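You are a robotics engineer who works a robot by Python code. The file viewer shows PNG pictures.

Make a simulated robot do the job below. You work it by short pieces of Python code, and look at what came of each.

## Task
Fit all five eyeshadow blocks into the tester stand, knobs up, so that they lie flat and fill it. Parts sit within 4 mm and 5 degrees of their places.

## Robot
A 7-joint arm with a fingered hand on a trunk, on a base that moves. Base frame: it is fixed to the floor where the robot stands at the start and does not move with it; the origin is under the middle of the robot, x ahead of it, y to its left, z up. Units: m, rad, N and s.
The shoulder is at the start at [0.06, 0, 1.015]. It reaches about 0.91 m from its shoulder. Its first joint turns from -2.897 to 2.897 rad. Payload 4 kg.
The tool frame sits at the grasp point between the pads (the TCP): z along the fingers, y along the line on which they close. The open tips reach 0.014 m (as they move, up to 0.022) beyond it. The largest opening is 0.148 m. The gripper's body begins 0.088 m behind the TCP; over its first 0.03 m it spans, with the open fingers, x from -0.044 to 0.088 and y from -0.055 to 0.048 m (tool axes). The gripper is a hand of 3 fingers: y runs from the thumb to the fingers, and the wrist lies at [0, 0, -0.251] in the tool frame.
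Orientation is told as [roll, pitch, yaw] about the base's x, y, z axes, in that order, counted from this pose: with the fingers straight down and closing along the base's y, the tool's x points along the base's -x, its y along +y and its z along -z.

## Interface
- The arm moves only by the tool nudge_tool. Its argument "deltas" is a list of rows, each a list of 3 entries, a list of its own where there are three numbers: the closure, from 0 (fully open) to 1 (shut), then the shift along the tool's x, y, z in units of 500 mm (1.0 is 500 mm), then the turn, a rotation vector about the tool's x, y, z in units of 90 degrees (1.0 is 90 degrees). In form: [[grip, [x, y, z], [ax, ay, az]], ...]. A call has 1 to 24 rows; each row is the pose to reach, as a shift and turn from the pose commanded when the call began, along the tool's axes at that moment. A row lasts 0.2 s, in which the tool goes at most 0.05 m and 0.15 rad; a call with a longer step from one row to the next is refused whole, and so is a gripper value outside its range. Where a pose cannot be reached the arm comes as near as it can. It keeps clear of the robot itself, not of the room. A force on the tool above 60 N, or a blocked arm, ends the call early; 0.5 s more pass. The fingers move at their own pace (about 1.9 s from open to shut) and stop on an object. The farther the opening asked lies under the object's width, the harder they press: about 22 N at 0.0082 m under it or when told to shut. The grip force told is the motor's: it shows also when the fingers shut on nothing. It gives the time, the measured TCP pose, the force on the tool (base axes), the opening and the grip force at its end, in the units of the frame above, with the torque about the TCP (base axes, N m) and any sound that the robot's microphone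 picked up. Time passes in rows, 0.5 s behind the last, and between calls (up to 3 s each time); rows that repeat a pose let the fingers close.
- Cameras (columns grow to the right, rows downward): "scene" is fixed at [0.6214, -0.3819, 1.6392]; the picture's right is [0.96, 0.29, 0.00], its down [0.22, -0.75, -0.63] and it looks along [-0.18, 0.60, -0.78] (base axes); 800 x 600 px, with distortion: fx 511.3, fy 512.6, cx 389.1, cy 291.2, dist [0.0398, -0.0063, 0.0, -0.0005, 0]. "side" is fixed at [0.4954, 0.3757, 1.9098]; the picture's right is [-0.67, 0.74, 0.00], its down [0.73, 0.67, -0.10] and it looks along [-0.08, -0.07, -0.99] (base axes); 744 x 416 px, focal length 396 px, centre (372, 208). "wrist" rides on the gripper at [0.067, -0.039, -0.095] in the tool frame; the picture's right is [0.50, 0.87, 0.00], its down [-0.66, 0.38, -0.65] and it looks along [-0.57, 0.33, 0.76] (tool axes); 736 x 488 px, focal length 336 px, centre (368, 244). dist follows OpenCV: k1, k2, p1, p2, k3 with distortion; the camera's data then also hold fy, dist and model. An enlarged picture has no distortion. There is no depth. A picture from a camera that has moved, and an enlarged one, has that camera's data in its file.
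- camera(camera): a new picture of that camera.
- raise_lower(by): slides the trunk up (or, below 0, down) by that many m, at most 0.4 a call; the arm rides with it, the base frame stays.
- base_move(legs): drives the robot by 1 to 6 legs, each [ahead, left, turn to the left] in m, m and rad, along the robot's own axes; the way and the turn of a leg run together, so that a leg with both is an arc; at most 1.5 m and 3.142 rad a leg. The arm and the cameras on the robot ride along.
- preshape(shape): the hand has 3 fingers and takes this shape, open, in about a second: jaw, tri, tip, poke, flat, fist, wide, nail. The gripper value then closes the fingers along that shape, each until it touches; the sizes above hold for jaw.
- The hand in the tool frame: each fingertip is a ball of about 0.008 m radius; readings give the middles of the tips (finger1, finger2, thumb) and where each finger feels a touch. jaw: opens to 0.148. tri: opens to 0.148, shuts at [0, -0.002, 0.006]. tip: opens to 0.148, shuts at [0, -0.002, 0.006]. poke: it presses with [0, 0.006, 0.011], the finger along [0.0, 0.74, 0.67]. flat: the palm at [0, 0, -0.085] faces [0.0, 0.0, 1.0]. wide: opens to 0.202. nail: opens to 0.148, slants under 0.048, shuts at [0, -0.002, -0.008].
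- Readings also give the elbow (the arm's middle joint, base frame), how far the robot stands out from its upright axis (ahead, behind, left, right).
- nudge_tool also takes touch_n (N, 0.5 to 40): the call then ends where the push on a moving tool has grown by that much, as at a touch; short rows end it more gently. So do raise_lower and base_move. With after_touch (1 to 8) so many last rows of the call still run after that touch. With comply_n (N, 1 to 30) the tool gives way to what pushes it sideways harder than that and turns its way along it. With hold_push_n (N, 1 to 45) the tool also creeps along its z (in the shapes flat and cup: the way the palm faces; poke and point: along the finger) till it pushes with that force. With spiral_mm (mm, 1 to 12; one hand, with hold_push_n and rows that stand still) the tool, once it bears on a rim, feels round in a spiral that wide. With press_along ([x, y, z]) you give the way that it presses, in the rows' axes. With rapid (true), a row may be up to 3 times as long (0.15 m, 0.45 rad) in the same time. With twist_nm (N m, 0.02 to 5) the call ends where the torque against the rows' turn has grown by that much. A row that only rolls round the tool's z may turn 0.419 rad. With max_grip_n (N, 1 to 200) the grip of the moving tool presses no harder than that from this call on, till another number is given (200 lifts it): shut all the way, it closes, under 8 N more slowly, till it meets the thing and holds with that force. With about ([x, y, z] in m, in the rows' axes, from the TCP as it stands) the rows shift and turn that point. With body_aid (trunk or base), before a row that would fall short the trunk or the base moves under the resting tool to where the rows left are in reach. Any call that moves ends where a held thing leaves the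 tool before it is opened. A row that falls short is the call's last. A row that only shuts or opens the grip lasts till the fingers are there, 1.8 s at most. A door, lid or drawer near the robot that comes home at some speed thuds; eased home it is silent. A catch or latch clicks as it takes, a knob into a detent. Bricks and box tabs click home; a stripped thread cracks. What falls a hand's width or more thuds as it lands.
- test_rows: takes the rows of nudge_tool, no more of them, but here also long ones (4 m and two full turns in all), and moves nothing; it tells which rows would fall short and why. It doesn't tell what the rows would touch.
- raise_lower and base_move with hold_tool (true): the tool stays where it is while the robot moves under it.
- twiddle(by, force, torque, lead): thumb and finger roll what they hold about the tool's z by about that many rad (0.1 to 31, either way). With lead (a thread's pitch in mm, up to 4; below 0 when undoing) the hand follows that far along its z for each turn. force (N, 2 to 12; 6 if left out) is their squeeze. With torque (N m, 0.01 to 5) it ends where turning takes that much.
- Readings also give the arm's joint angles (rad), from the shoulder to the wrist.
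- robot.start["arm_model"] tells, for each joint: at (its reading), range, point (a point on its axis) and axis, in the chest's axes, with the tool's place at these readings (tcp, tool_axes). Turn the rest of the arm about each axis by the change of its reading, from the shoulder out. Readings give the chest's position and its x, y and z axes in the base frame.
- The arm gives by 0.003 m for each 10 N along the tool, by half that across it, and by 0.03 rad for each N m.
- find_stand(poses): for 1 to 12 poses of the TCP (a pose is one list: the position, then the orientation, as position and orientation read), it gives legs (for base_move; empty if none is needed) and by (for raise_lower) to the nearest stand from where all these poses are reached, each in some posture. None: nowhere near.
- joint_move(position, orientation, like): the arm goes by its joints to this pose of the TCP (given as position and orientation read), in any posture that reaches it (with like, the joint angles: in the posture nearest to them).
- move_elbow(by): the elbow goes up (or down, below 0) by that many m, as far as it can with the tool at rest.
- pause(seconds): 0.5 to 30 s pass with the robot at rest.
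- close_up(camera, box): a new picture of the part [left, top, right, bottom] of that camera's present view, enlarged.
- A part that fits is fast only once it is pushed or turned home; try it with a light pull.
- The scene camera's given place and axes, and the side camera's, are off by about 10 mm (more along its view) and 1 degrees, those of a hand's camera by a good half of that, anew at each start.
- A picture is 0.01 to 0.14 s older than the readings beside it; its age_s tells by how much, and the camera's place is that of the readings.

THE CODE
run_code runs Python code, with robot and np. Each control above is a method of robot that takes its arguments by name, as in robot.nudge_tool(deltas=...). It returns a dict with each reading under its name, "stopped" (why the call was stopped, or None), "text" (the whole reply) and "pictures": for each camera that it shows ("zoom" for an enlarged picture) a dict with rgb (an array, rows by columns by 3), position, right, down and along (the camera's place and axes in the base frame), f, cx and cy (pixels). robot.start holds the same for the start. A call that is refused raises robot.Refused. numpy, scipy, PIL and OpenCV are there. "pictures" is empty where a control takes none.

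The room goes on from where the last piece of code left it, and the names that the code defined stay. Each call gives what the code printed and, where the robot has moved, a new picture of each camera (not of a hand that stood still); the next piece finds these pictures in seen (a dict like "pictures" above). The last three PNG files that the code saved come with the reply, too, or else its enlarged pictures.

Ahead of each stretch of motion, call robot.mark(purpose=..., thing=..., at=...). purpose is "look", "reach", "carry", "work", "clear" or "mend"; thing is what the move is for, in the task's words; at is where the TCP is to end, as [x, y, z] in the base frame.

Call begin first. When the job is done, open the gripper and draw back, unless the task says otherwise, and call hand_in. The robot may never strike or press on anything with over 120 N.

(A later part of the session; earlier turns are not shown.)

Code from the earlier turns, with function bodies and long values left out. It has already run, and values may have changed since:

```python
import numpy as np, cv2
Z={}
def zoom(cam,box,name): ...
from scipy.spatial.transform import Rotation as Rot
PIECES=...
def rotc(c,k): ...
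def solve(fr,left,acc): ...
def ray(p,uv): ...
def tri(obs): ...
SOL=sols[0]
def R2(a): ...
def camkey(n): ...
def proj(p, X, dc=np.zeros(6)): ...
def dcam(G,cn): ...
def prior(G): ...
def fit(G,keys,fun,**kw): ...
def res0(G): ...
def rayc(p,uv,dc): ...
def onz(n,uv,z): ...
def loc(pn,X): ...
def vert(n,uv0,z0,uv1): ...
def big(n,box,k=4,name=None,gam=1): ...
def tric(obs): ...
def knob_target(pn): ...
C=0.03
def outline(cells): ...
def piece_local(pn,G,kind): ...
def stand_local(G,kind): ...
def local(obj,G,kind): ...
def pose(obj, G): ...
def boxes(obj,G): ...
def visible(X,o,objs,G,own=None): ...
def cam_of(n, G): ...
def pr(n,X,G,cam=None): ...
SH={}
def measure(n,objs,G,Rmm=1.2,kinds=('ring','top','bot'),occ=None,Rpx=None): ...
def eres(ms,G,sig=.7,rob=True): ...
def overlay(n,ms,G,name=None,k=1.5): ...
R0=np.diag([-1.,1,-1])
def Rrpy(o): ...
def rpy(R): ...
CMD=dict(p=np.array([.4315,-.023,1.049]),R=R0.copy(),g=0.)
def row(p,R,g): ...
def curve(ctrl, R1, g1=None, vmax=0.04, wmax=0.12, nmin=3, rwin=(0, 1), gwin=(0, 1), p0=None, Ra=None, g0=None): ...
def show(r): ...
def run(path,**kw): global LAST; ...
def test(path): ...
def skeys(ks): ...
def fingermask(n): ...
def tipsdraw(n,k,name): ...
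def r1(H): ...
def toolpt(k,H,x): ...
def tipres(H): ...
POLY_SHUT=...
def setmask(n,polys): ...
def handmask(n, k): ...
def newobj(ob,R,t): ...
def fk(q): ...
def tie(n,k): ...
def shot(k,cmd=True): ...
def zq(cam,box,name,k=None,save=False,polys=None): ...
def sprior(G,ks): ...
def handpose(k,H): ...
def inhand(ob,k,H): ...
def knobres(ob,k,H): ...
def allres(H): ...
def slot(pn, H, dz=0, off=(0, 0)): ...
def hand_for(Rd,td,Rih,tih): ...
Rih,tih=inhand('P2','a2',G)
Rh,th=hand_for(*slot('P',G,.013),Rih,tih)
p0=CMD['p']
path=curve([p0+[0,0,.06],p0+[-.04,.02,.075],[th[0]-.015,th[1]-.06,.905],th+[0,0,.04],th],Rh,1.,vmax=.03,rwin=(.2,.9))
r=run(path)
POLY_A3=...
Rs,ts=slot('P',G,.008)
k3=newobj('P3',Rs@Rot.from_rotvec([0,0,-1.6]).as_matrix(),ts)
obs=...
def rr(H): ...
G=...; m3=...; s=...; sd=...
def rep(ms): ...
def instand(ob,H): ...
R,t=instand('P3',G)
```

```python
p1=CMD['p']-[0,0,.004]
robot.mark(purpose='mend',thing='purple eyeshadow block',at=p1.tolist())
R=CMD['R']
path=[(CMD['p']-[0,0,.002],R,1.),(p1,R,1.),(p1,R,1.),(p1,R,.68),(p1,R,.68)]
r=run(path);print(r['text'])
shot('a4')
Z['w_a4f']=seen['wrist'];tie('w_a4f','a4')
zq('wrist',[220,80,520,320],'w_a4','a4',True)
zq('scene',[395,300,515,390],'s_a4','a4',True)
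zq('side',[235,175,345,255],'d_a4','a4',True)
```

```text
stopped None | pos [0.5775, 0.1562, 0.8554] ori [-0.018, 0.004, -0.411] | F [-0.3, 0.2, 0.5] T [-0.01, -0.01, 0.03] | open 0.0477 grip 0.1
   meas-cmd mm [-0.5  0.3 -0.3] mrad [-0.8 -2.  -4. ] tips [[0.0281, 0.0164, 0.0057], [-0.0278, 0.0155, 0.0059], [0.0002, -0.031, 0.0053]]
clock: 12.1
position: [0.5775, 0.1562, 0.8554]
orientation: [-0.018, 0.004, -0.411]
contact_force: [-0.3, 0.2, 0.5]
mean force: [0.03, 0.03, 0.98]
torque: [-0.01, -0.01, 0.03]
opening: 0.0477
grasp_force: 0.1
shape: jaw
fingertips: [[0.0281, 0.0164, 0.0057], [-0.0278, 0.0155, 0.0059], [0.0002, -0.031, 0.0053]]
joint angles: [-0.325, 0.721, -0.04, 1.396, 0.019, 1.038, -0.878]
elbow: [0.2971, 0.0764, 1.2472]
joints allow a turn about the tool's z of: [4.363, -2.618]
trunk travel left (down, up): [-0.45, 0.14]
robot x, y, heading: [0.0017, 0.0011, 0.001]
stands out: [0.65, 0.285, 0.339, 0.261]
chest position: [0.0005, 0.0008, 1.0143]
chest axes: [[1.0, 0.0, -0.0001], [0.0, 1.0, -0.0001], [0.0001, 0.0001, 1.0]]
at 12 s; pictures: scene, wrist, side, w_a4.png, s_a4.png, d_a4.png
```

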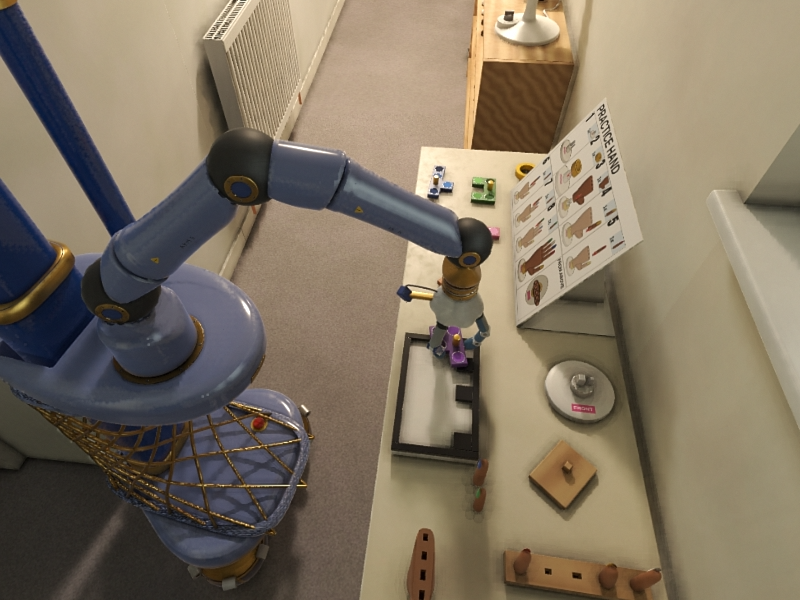

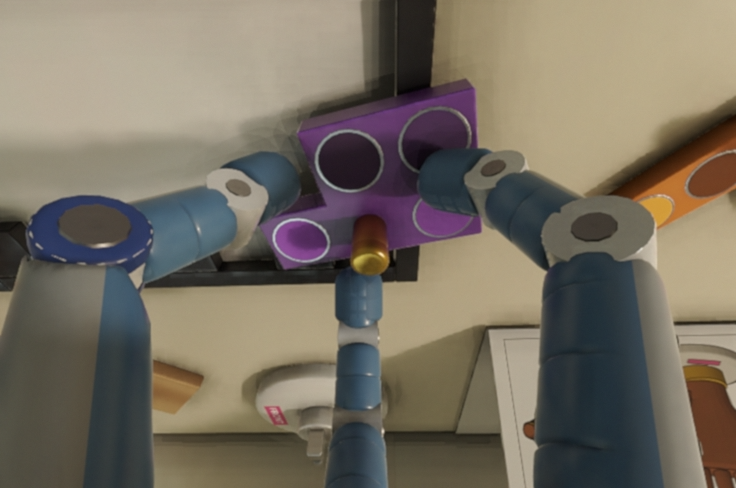

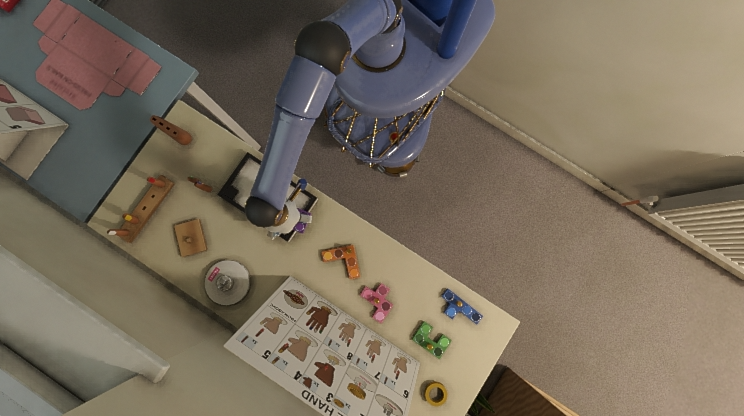

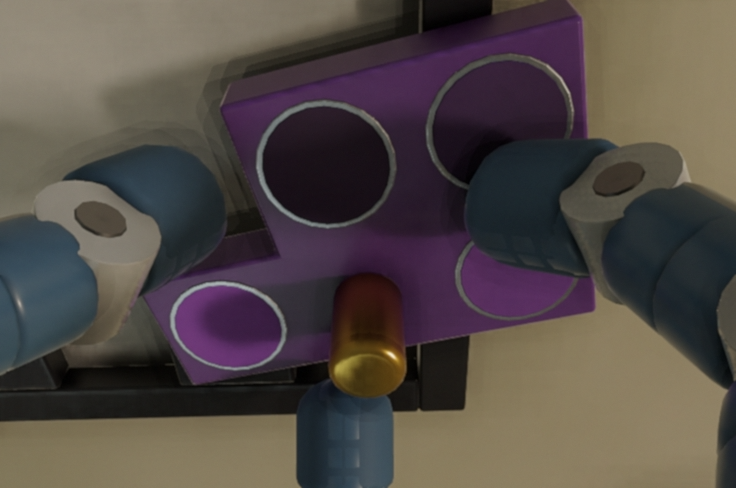

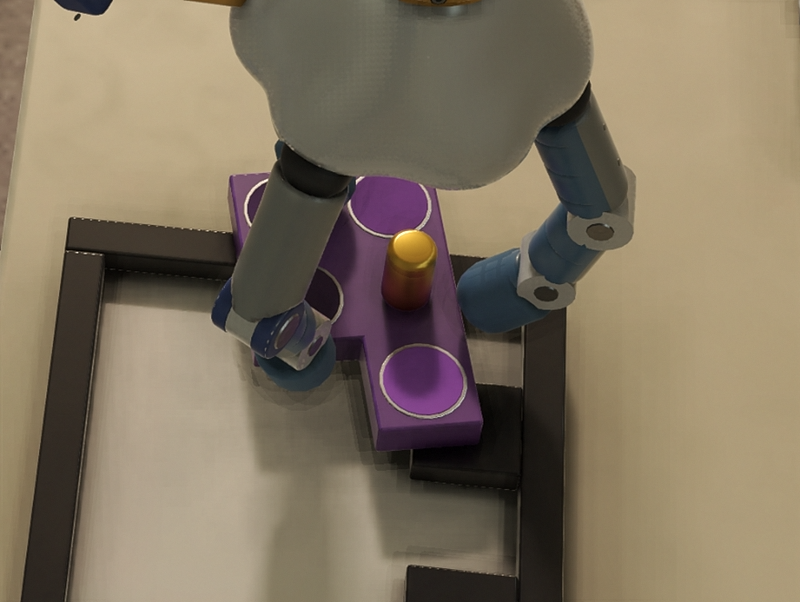

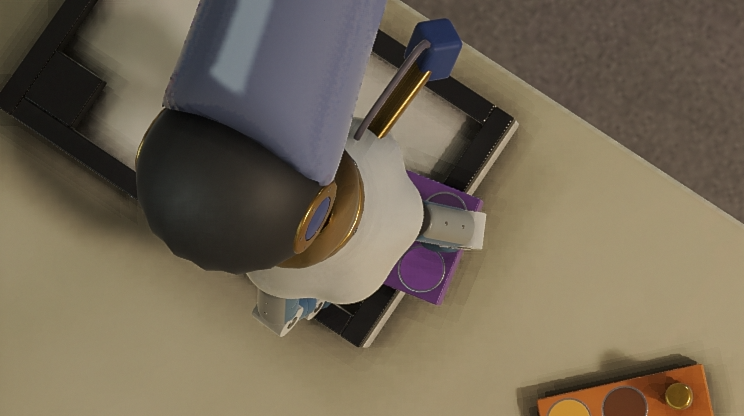

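```python
POLY_A4=[[(0,488),(0,340),(24,255),(30,210),(90,190),(140,203),(200,183),(215,165),(262,147),(295,157),(305,190),(290,214),(262,226),(240,252),(150,287),(158,488)],[(325,488),(332,270),(358,262),(386,270),(390,488)],[(530,488),(538,270),(470,220),(430,212),(414,185),(428,148),(485,143),(522,150),(532,172),(575,196),(635,192),(660,220),(662,262),(715,488)]]
setmask('w_a4',POLY_A4);setmask('w_a4f',POLY_A4)
Rs,ts=slot('P',G,.008)
k4=newobj('P4',Rs@Rot.from_rotvec([0,0,-1.3]).as_matrix(),ts)
def ptfit(ob,obs,ks):
    global G
    def rr(H):
        R,t=pose(ob,H);return np.concatenate([pr(n,R@np.array([c[0]*C,c[1]*C,H['hr']])+t,H)[0]-uv for n,c,uv in obs])
    G,sd,s=fit(G,ks,rr);print('pt resid',s.fun.round(1))
ptfit('P4',[('w_a4',(0,-1),(326,164)),('w_a4',(1,0),(228,325)),('w_a4',(-1,-1),(500,125)),('s_a4',(1,0),(423,381)),('d_a4',(-1,0),(421,269))],k4)
for Rm in (1.5,.8):
    m4=sum([measure(n,['P4','s'],G,Rmm=Rm) for n in ('w_a4','s_a4','d_a4')],[])+measure('w_a4f',['s'],G,Rmm=Rm,occ=['P4'])
    G,sd,s=fit(G,k4+skeys(['a4']),lambda H:np.r_[eres(m4,H),sprior(H,['a4'])],max_nfev=20)
for k in sd: print(k,round(G[k],5),round(sd[k],5),end=' | ')
print();rep(m4)
R,t=instand('P4',G);print('in stand',t.round(4),Rot.from_matrix(R).as_euler('xyz').round(3))
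print(inhand('P4','a4',G)[1])
overlay('w_a4',m4,G);tipsdraw('w_a4','a4','tips');tipsdraw('s_a4','a4','tips2')
```

```text
pt resid [ 0.9  0.3  0.6  1.4 -0.1 -0.2 -1.4  1.8 -0.1 -1.5]
P4x 0.58774 6e-05 | P4y 0.16242 9e-05 | P4z 0.83902 0.00013 | P4a -1.20303 0.00151 | P4u -0.00203 0.00282 | P4v 0.00717 0.00348 | a4_0 -0.00015 0.00011 | a4_1 0.00068 9e-05 | a4_2 6e-05 0.00015 | a4_3 0.00014 0.00095 | a4_4 9e-05 0.00094 | a4_5 -0.00029 0.00089 | 
w_a4 P4 ring 156 0.19 0.35 ; w_a4 P4 top 29 -0.1 1.16 ; w_a4 P4 bot 12 -0.53 0.53 ; w_a4 s top 20 -0.09 0.09 ; w_a4 s bot 4 -0.15 0.15 ; s_a4 P4 ring 76 0.08 0.23 ; s_a4 P4 top 12 0.11 0.27 ; s_a4 P4 bot 16 -0.2 0.29 ; s_a4 s top 58 -0.01 0.11 ; s_a4 s bot 11 -0.07 0.31 ; d_a4 P4 ring 46 -0.34 0.34 ; d_a4 P4 top 15 -0.15 0.36 ; d_a4 P4 bot 6 -0.07 0.11 ; d_a4 s top 36 0.3 0.3 ; d_a4 s bot 18 -0.04 0.1 ; w_a4f s top 10 2.32 2.36 ; 
in stand [0.0256 0.0944 0.0121] [-7.000e-03  1.000e-03 -1.368e+00]
[-0.0068941   0.00955267  0.01649987]
at 12 s; pictures: ov_w_a4.png, tips.png, tips2.png
```

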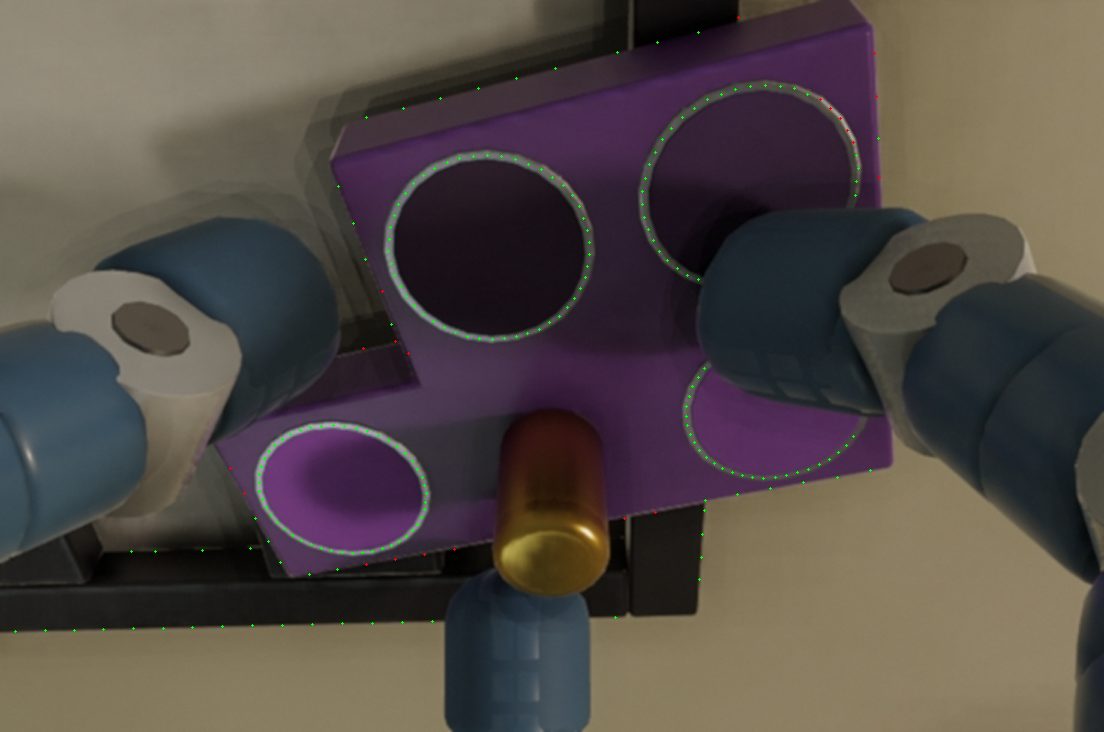

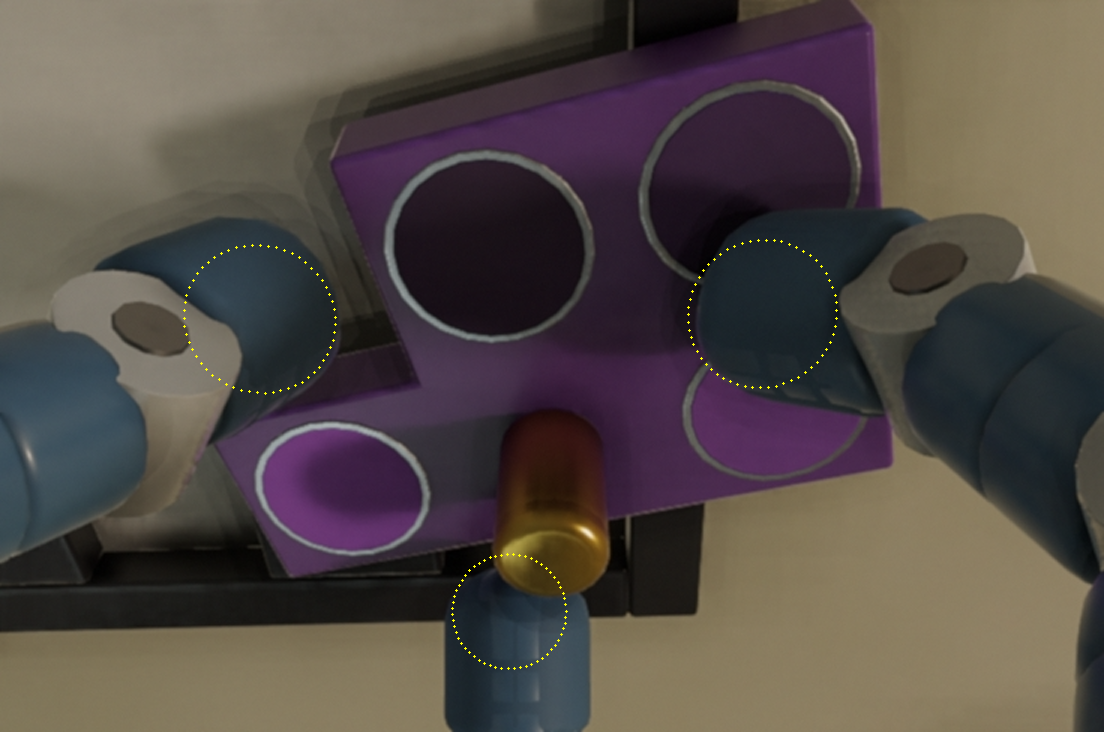

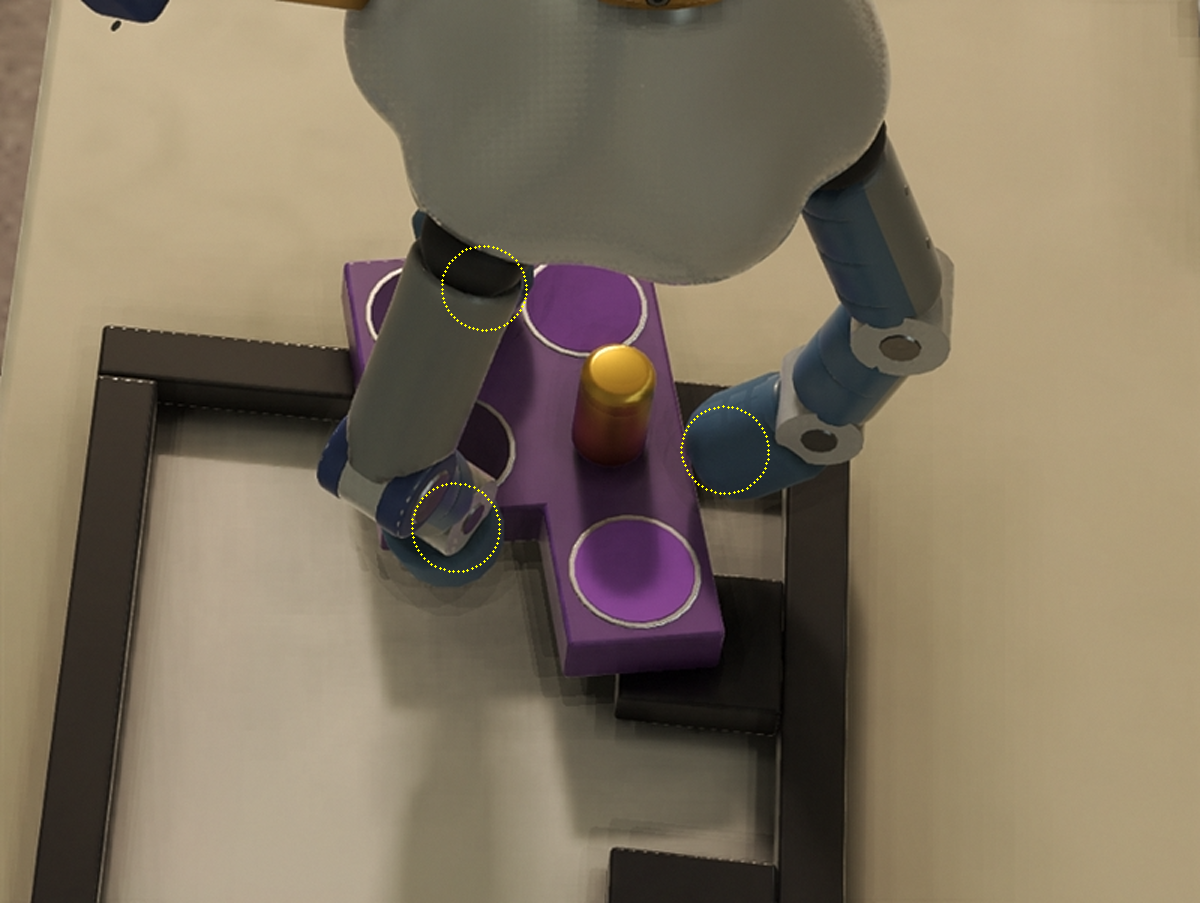

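```python
tgt=np.array([G['P4x'],G['P4y']-.0003,G['P4z']+.0175])
Rg=Rrpy([0,0,-.407])
path=curve([tgt],Rg,.76,vmax=.006)
path+=[(tgt,Rg,g) for g in (.76,1.,1.,1.)]
robot.mark(purpose='mend',thing='purple eyeshadow block',at=tgt.tolist())
r=run(path,max_grip_n=6);print(r['text'])
def aroundbox(cam,X,w,h):
    q=pr({'scene':'s0','side':'d0'}[cam],X,G)[0];W,H=(800,600) if cam=='scene' else (744,416)
    x=np.clip(q[0]-w/2,0,W-w);y=np.clip(q[1]-h/2,0,H-h);return [x,y,x+w,y+h]
def snap(k,polys,X=None,cmd=True,save=False):
    shot(k,cmd);X=SH[k]['t']-[0,0,.02] if X is None else X
    p=robot.camera(camera='wrist')['pictures']['wrist'];Z['w_%sf'%k]=p;tie('w_%sf'%k,k);setmask('w_%sf'%k,polys)
    zq('wrist',[160,25,570,300],'w_'+k,k,save,polys)
    zq('scene',aroundbox('scene',X,132,100),'s_'+k,k,save)
    zq('side',aroundbox('side',X,124,80),'d_'+k,k,save)
snap('a5',POLY_SHUT,save=True)
```

```text
stopped None | pos [0.5871, 0.1624, 0.8552] ori [-0.006, 0.001, -0.407] | F [0.0, -1.0, -0.3] T [0.02, 0.01, 0.01] | open 0.0087 grip 4.3
   meas-cmd mm [-0.6  0.3 -1.3] mrad [-5.1  3.3  0. ] tips [[0.011, 0.0065, 0.0061], [-0.0133, 0.0079, 0.0061], [-0.0001, -0.0102, 0.0056]]
clock: 14.9
position: [0.5871, 0.1624, 0.8552]
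orientation: [-0.006, 0.001, -0.407]
contact_force: [0.0, -1.0, -0.3]
mean force: [0.03, 0.05, 0.36]
torque: [0.02, 0.01, 0.01]
opening: 0.0087
grasp_force: 4.3
shape: jaw
fingertips: [[0.011, 0.0065, 0.0061], [-0.0133, 0.0079, 0.0061], [-0.0001, -0.0102, 0.0056]]
touch: [[0.0052, 0.0053, 0.0063], [-0.0076, 0.0054, 0.006], [-0.0001, -0.0059, 0.0058]]
joint angles: [-0.321, 0.745, -0.035, 1.351, 0.024, 1.051, -0.88]
elbow: [0.3008, 0.0789, 1.24]
joints allow a turn about the tool's z of: [4.363, -2.618]
trunk travel left (down, up): [-0.45, 0.14]
robot x, y, heading: [0.0017, 0.0011, 0.001]
stands out: [0.647, 0.285, 0.339, 0.261]
chest position: [0.0005, 0.0008, 1.0143]
chest axes: [[1.0, 0.0, -0.0001], [0.0, 1.0, -0.0001], [0.0001, 0.0001, 1.0]]
at 15 s; pictures: scene, wrist, side, w_a5.png, s_a5.png, d_a5.png
```

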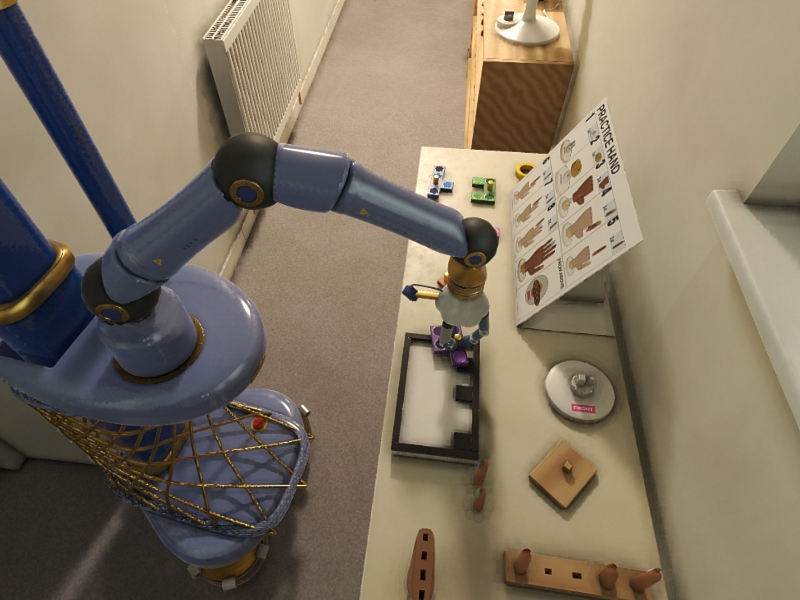

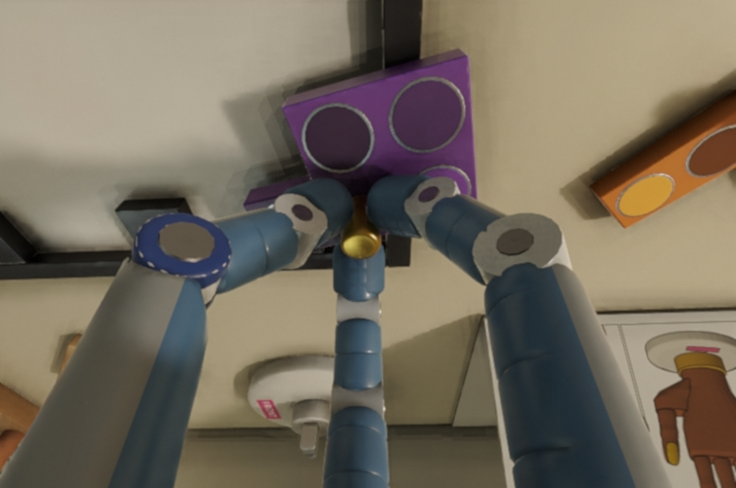

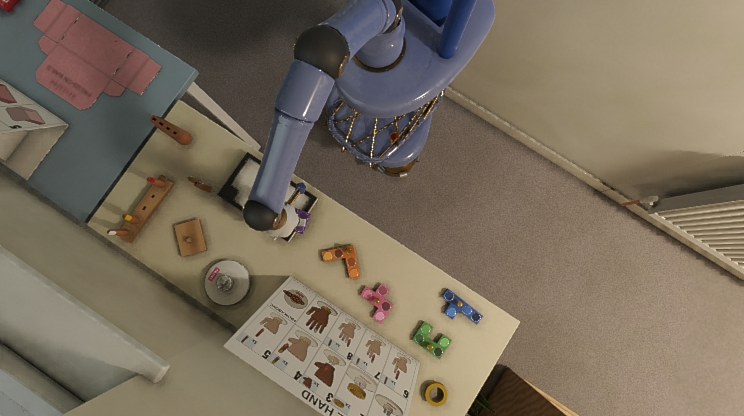

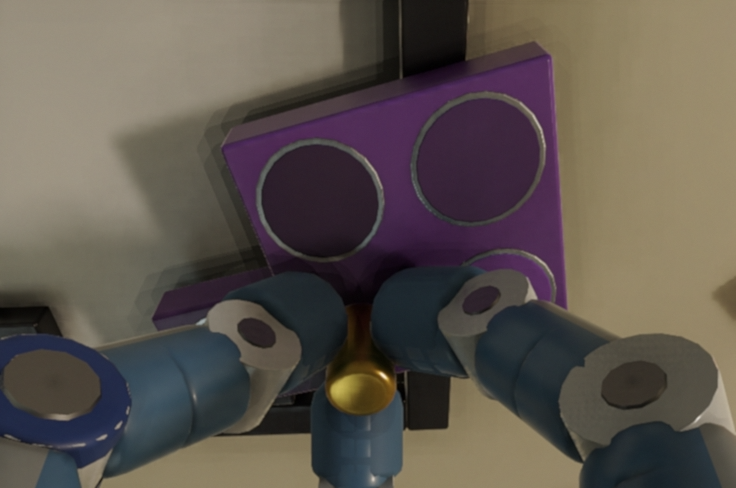

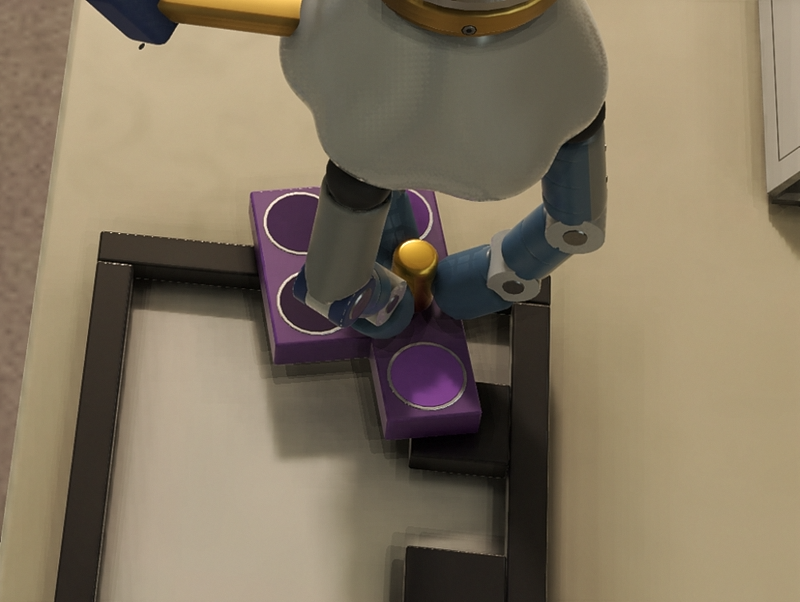

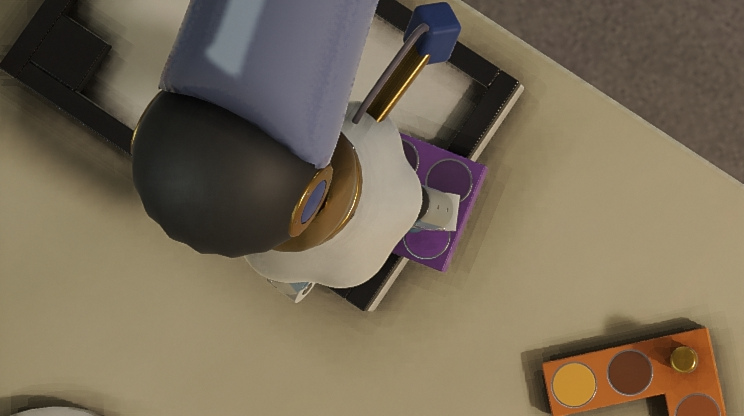

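```python
def fitheld(ob,k,init,others=(),Rms=(2.,1.,.7),extra=()):
    global G
    ks=newobj(ob,*init);objs=[ob,'s']+list(others)
    S=SH[k]
    def hp(H):
        Rh,th=handpose(k,H)
        return np.r_[(th-S['tm'])/.0005,Rot.from_matrix(Rh@S['Rm'].T).as_rotvec()/.0015]
    for Rm in Rms:
        ms=sum([measure(c+'_'+k,objs,G,Rmm=Rm) for c in 'wsd'],[])+measure('w_%sf'%k,objs[1:],G,Rmm=Rm,occ=[ob])
        G,sd,s=fit(G,ks+skeys([k])+list(extra),lambda H:np.r_[eres(ms,H),hp(H)],max_nfev=20)
    rep(ms)
    R,t=instand(ob,G);print(ob,'in stand',(t*1000).round(2),Rot.from_matrix(R).as_euler('xyz').round(4),'sd',[round(sd[q]*1000,2) for q in ks])
    R,t=inhand(ob,k,G);print('in hand',(t*1000).round(2),Rot.from_matrix(R0@R).as_euler('xyz').round(4),'hand off',np.round([G[q]*1000 for q in skeys([k])],2))
    return ms
m5=fitheld('P5','a5',pose('P4',G))
Rih,tih=inhand('P5','a5',G)
Rh,th=hand_for(*slot('P',G,.016),Rih,tih)
Rh=Rrpy([0,0,rpy(Rh)[2]])
print(th,rpy(Rh))
p0=CMD['p'].copy()
path=[(p0+[0,0,.003],CMD['R'],1.),(p0+[0,0,.007],CMD['R'],1.)]
path+=curve([th+[0,0,.003],th],Rh,1.,p0=p0+[0,0,.007],wmax=.125)
print(len(path));test(path)
robot.mark(purpose='mend',thing='purple eyeshadow block',at=th.tolist())
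r=run(path);print(r['text'])
snap('a6',POLY_SHUT,save=True)
```

```text
w_a5 P5 ring 112 -0.02 0.41 ; w_a5 P5 top 15 1.25 1.25 ; w_a5 P5 bot 16 -0.28 0.35 ; w_a5 s top 6 0.06 0.07 ; w_a5 s bot 4 -0.46 0.46 ; s_a5 P5 ring 101 -0.02 0.19 ; s_a5 P5 top 14 0.23 0.28 ; s_a5 P5 bot 28 -0.14 0.21 ; s_a5 s top 60 0.11 0.16 ; s_a5 s bot 15 -0.3 0.3 ; d_a5 P5 ring 66 -0.28 0.29 ; d_a5 P5 top 15 -0.28 0.34 ; d_a5 P5 bot 12 0.22 0.23 ; d_a5 s top 27 0.68 0.68 ; d_a5 s bot 14 0.04 0.05 ; w_a5f s top 16 -0.19 0.3 ; w_a5f s bot 23 -0.05 0.15 ; 
P5 in stand [27.22 95.62 12.23] [ 2.0000e-04 -2.9000e-03 -1.3603e+00] sd [np.float64(0.06), np.float64(0.11), np.float64(0.18), np.float64(2.06), np.float64(4.86), np.float64(4.79)]
in hand [-1.2   2.47 16.53] [ 0.0053  0.0008 -0.7871] hand off [-0.66  0.05 -0.85 -5.25  3.33 -1.38]
[0.57925886 0.15400223 0.86343435] [0.         0.         0.95193669]
16
every row is in reach
fingertips at the last pose, as now bent (base frame): [[0.567, 0.149, 0.858], [0.58, 0.169, 0.858], [0.588, 0.148, 0.858]]
stopped None | pos [0.5794, 0.1545, 0.8629] ori [-0.001, 0.003, 0.954] | F [0.0, 0.0, -0.8] T [-0.03, 0.01, -0.02] | open 0.0084 grip 4.3
   meas-cmd mm [ 0.1  0.5 -0.5] mrad [-3.   0.9  2.1] tips [[0.0111, 0.0059, 0.0066], [-0.0124, 0.0083, 0.0051], [-0.0001, -0.0102, 0.0056]]
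clock: 18.4
position: [0.5794, 0.1545, 0.8629]
orientation: [-0.001, 0.003, 0.954]
contact_force: [0.0, 0.0, -0.8]
torque: [-0.03, 0.01, -0.02]
opening: 0.0084
grasp_force: 4.3
shape: jaw
fingertips: [[0.0111, 0.0059, 0.0066], [-0.0124, 0.0083, 0.0051], [-0.0001, -0.0102, 0.0056]]
touch: [[0.0063, 0.0043, 0.0061], [-0.0067, 0.0049, 0.0064], [-0.0007, -0.0056, 0.0058]]
joint angles: [-0.106, 0.721, 0.288, 1.403, -0.22, 1.052, -2.089]
elbow: [0.3078, 0.0358, 1.2414]
joints allow a turn about the tool's z of: [5.76, -1.396]
trunk travel left (down, up): [-0.45, 0.14]
robot x, y, heading: [0.0017, 0.0011, 0.001]
stands out: [0.633, 0.285, 0.339, 0.261]
chest position: [0.0006, 0.0009, 1.0143]
chest axes: [[1.0, 0.0, -0.0002], [0.0, 1.0, -0.0002], [0.0002, 0.0002, 1.0]]
at 18 s; pictures: scene, wrist, side, w_a6.png, s_a6.png, d_a6.png
```

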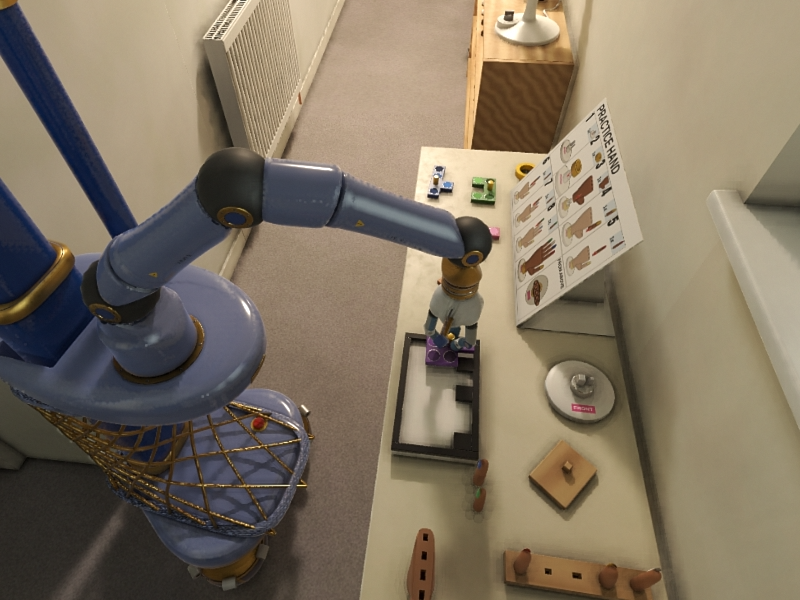

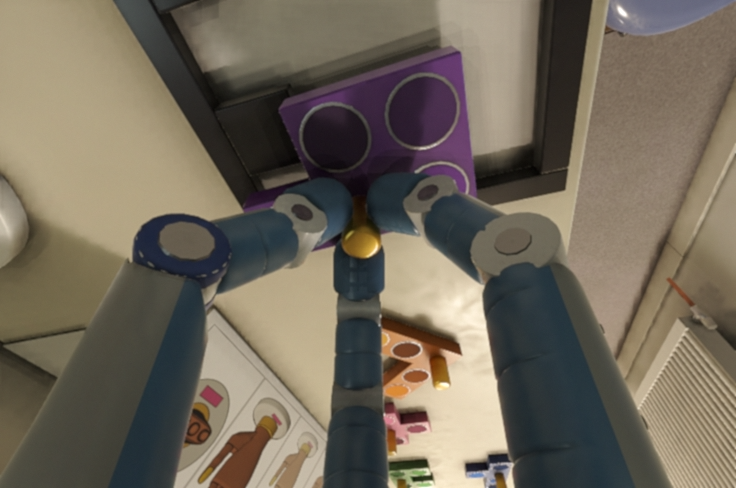

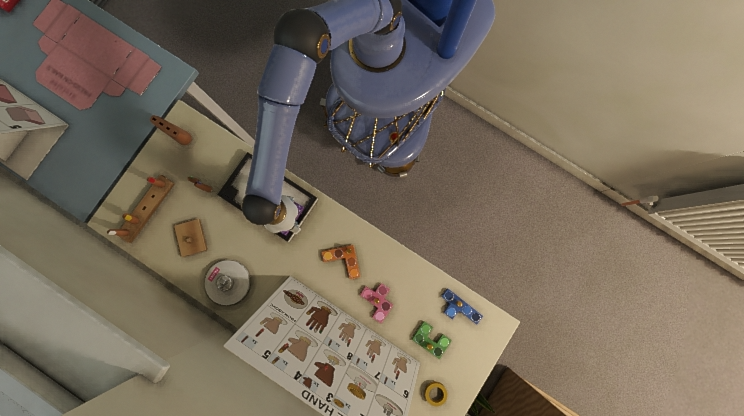

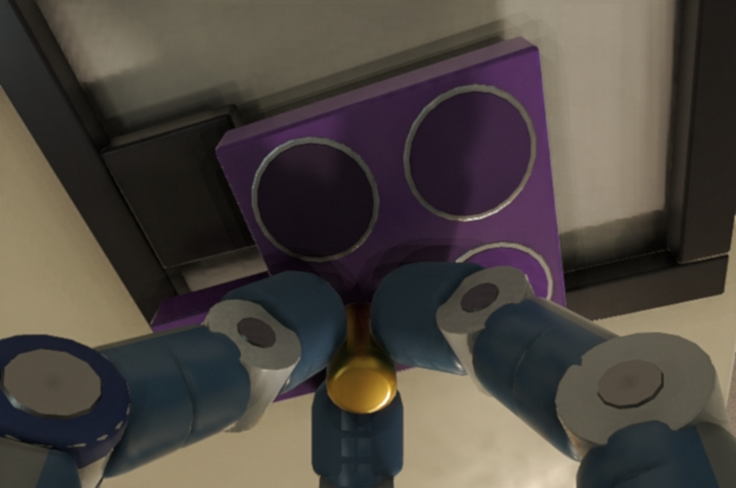

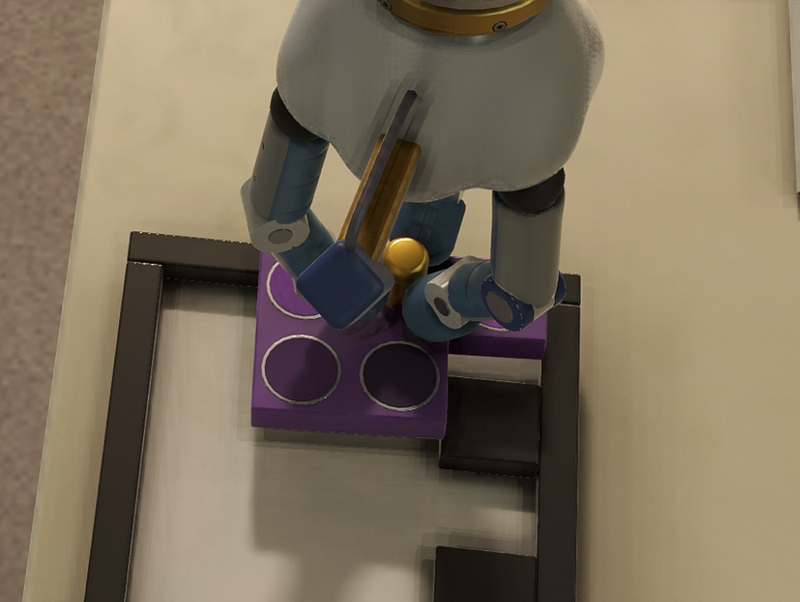

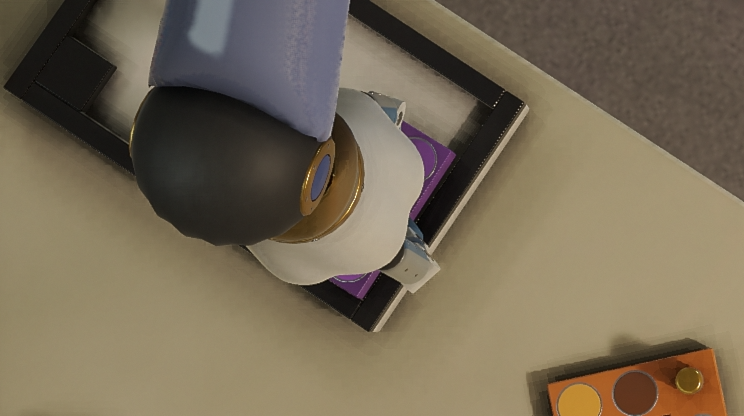

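```python
def predict(ob,k0,k1):
    Rih,tih=inhand(ob,k0,G);S=SH[k1];return S['R']@Rih,S['t']+S['R']@tih
m6=fitheld('P6','a6',predict('P5','a5','a6'),Rms=(3,2,1,.7))
def corners(pn):
    cs=set(PIECES[pn]);out=[]
    for x,y in cs:
        for a in(-1,1):
            for b in(-1,1):
                if (x+a,y) not in cs and (x,y+b) not in cs: out.append([x*C+a*.0145,y*C+b*.0145,-.0114])
    return np.array(out)
def cornerr(ob):
    R,t=pose(ob,G);Rd,td=slot(ob[0],G);Rs,_=pose('s',G);L=corners(ob[0])
    e=((L@R.T+t)-(L@Rd.T+td))@Rs
    print(ob,'corner offsets from seat (mm):',[tuple(float(v) for v in q) for q in (e*1000).round(1)]);return e
cornerr('P6')
overlay('w_a6',m6,G);overlay('s_a6',m6,G)
```

```text
w_a6 P6 ring 114 -0.24 0.29 ; w_a6 P6 top 15 -0.77 0.77 ; w_a6 P6 bot 16 -0.88 0.88 ; w_a6 s top 19 0.21 0.31 ; w_a6 s bot 8 -0.02 0.08 ; s_a6 P6 ring 94 -0.01 0.19 ; s_a6 P6 top 8 -0.07 0.57 ; s_a6 P6 bot 18 -0.78 0.78 ; s_a6 s top 62 0.14 0.19 ; s_a6 s bot 12 -0.52 0.52 ; d_a6 P6 ring 28 -0.34 0.36 ; d_a6 P6 top 10 -0.26 0.26 ; d_a6 P6 bot 11 0.04 0.04 ; d_a6 s top 46 0.27 0.3 ; d_a6 s bot 26 0.03 0.07 ; w_a6f s top 35 0.29 0.32 ; w_a6f s bot 8 0.11 0.15 ; 
P6 in stand [15.02 90.73 19.5 ] [ 0.051  -0.0291  0.026 ] sd [np.float64(0.09), np.float64(0.13), np.float64(0.25), np.float64(2.65), np.float64(7.25), np.float64(6.3)]
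in hand [-1.53  2.18 16.47] [ 0.0529 -0.0312 -0.7632] hand off [-0.47  0.57 -0.58 -2.28  1.61  2.02]
P6 corner offsets from seat (mm): [(1.6, 0.2, 12.0), (-0.0, 0.1, 15.0), (0.7, 2.5, 16.1), (-0.1, 2.4, 17.6), (1.5, 1.8, 13.7)]
at 18 s; pictures: ov_w_a6.png, ov_s_a6.png
```

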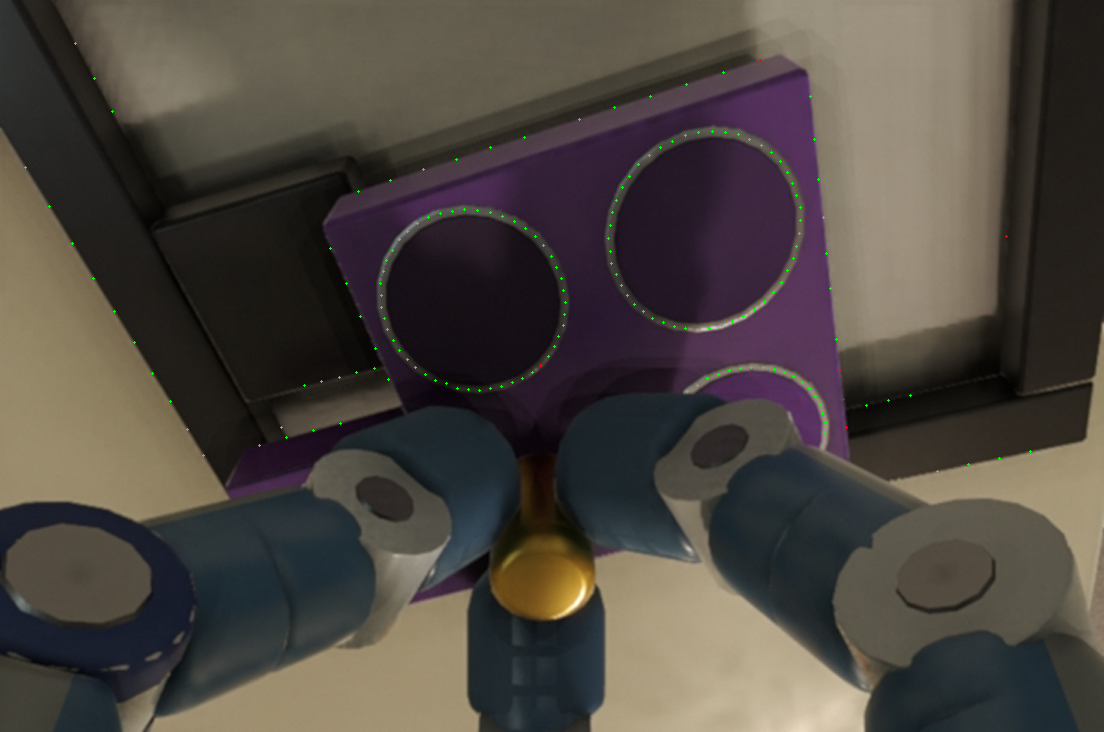

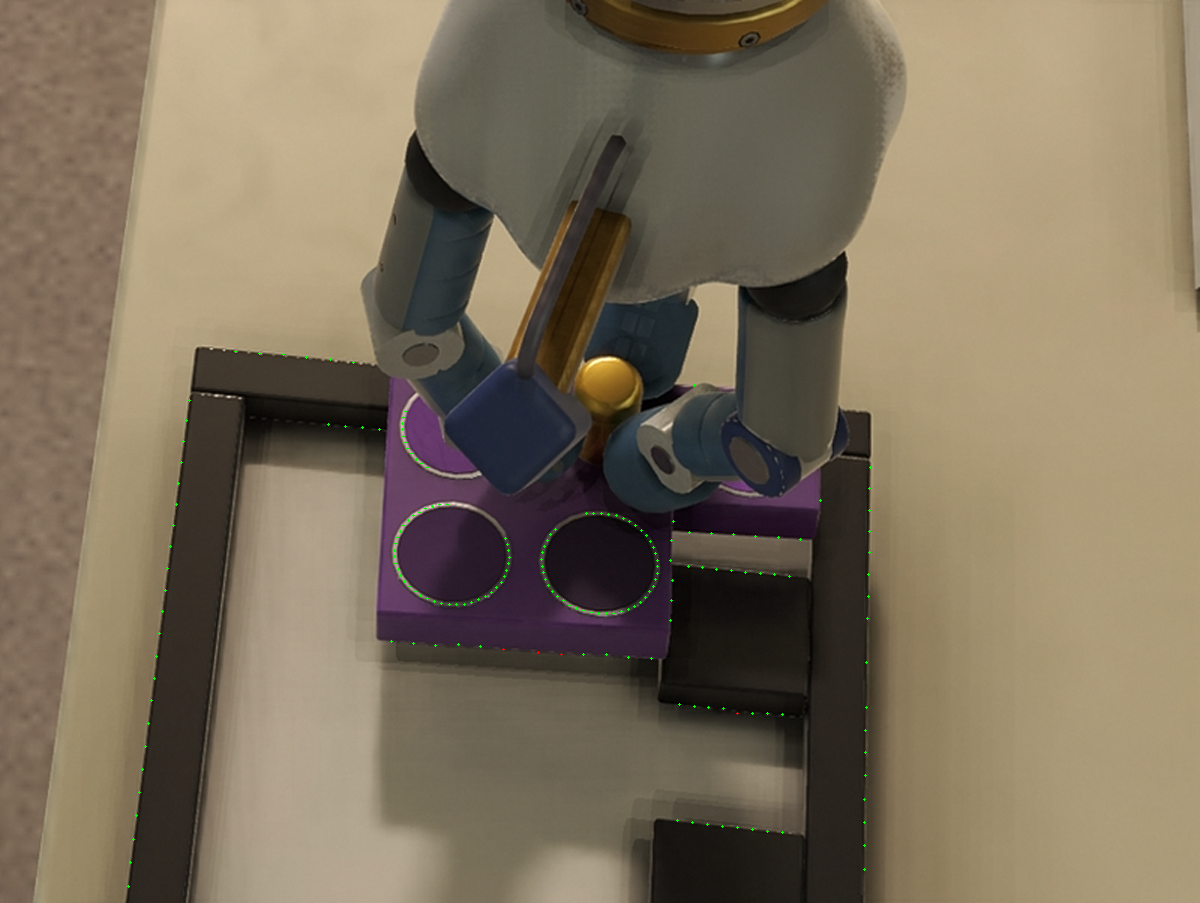

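```python
def corrected(ob,k,dz,off=(0,0),level=1.):
    # commanded pose that takes the block from where it was seen to its slot
    R,t=pose(ob,G);Rd,td=slot(ob[0],G,dz,off);S=SH[k]
    if level<1:
        rv=Rot.from_matrix(R@Rd.T).as_rotvec();rv[2]=0;Rd=Rot.from_rotvec(rv*(1-level)).as_matrix()@Rd
    Rih,tih=inhand(ob,k,G);Rh,th=hand_for(Rd,td,Rih,tih)
    Rm,tm=handpose(k,G)
    return Rh,th,tm-S['t'],Rot.from_matrix(Rm@S['R'].T).as_rotvec()
Rh,th,e,er=corrected('P6','a6',.010)
print(th,rpy(Rh),e,er)
th=th-e*.5
path=curve([th],Rh,1.,vmax=.003,wmax=.03)
robot.mark(purpose='carry',thing='purple eyeshadow block',at=(th-[0,0,.010]).tolist())
r=run(path)
snap('a7',POLY_SHUT)
m7=fitheld('P7','a7',predict('P6','a6','a7'),Rms=(2,1,.7));cornerr('P7')
overlay('w_a7',m7,G);overlay('s_a7',m7,G)
```

```text
[0.57915949 0.15473944 0.85744992] [-0.01676311  0.05909435  0.92672728] [-0.00047272  0.00056929 -0.00058011] [-0.00228261  0.00161264  0.00202413]
stopped None | pos [0.5793, 0.155, 0.8578] ori [-0.021, 0.057, 0.928] | F [-0.2, 0.4, 0.1] T [0.02, -0.02, -0.02] | open 0.0084 grip 3.9
   meas-cmd mm [-0.1  0.5  0.1] mrad [-0.9 -4.6  1.5] tips [[0.0109, 0.0069, 0.0054], [-0.0124, 0.0083, 0.0051], [-0.0001, -0.0102, 0.0056]]
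w_a7 P7 ring 112 -0.19 0.31 ; w_a7 P7 top 15 -0.67 0.67 ; w_a7 P7 bot 15 -0.86 0.86 ; w_a7 s top 20 0.22 0.22 ; w_a7 s bot 7 -0.28 0.33 ; s_a7 P7 ring 114 0.05 0.17 ; s_a7 P7 top 17 -0.6 0.75 ; s_a7 P7 bot 14 -0.78 0.78 ; s_a7 s top 64 0.14 0.19 ; s_a7 s bot 12 -0.22 0.25 ; d_a7 P7 ring 15 -0.43 0.43 ; d_a7 P7 top 2 0.56 1.54 ; d_a7 P7 bot 6 -0.24 0.26 ; d_a7 s top 43 0.28 0.28 ; d_a7 s bot 24 0.02 0.07 ; w_a7f s top 37 0.22 0.23 ; w_a7f s bot 7 -0.03 0.09 ; 
P7 in stand [14.27 90.48 13.99] [-0.0062 -0.0106 -0.0205] sd [np.float64(0.09), np.float64(0.13), np.float64(0.27), np.float64(2.61), np.float64(6.5), np.float64(6.01)]
in hand [-1.69  2.31 16.48] [ 0.0485 -0.0361 -0.7864] hand off [-1.09  0.44 -0.28 -0.37 -4.54  2.35]
P7 corner offsets from seat (mm): [(-1.5, 1.3, 9.8), (-0.3, 1.3, 9.4), (-0.9, -0.5, 10.5), (-0.3, -0.5, 10.4), (-1.5, 0.1, 10.4)]
at 19 s; pictures: scene, wrist, side, ov_w_a7.png, ov_s_a7.png
```

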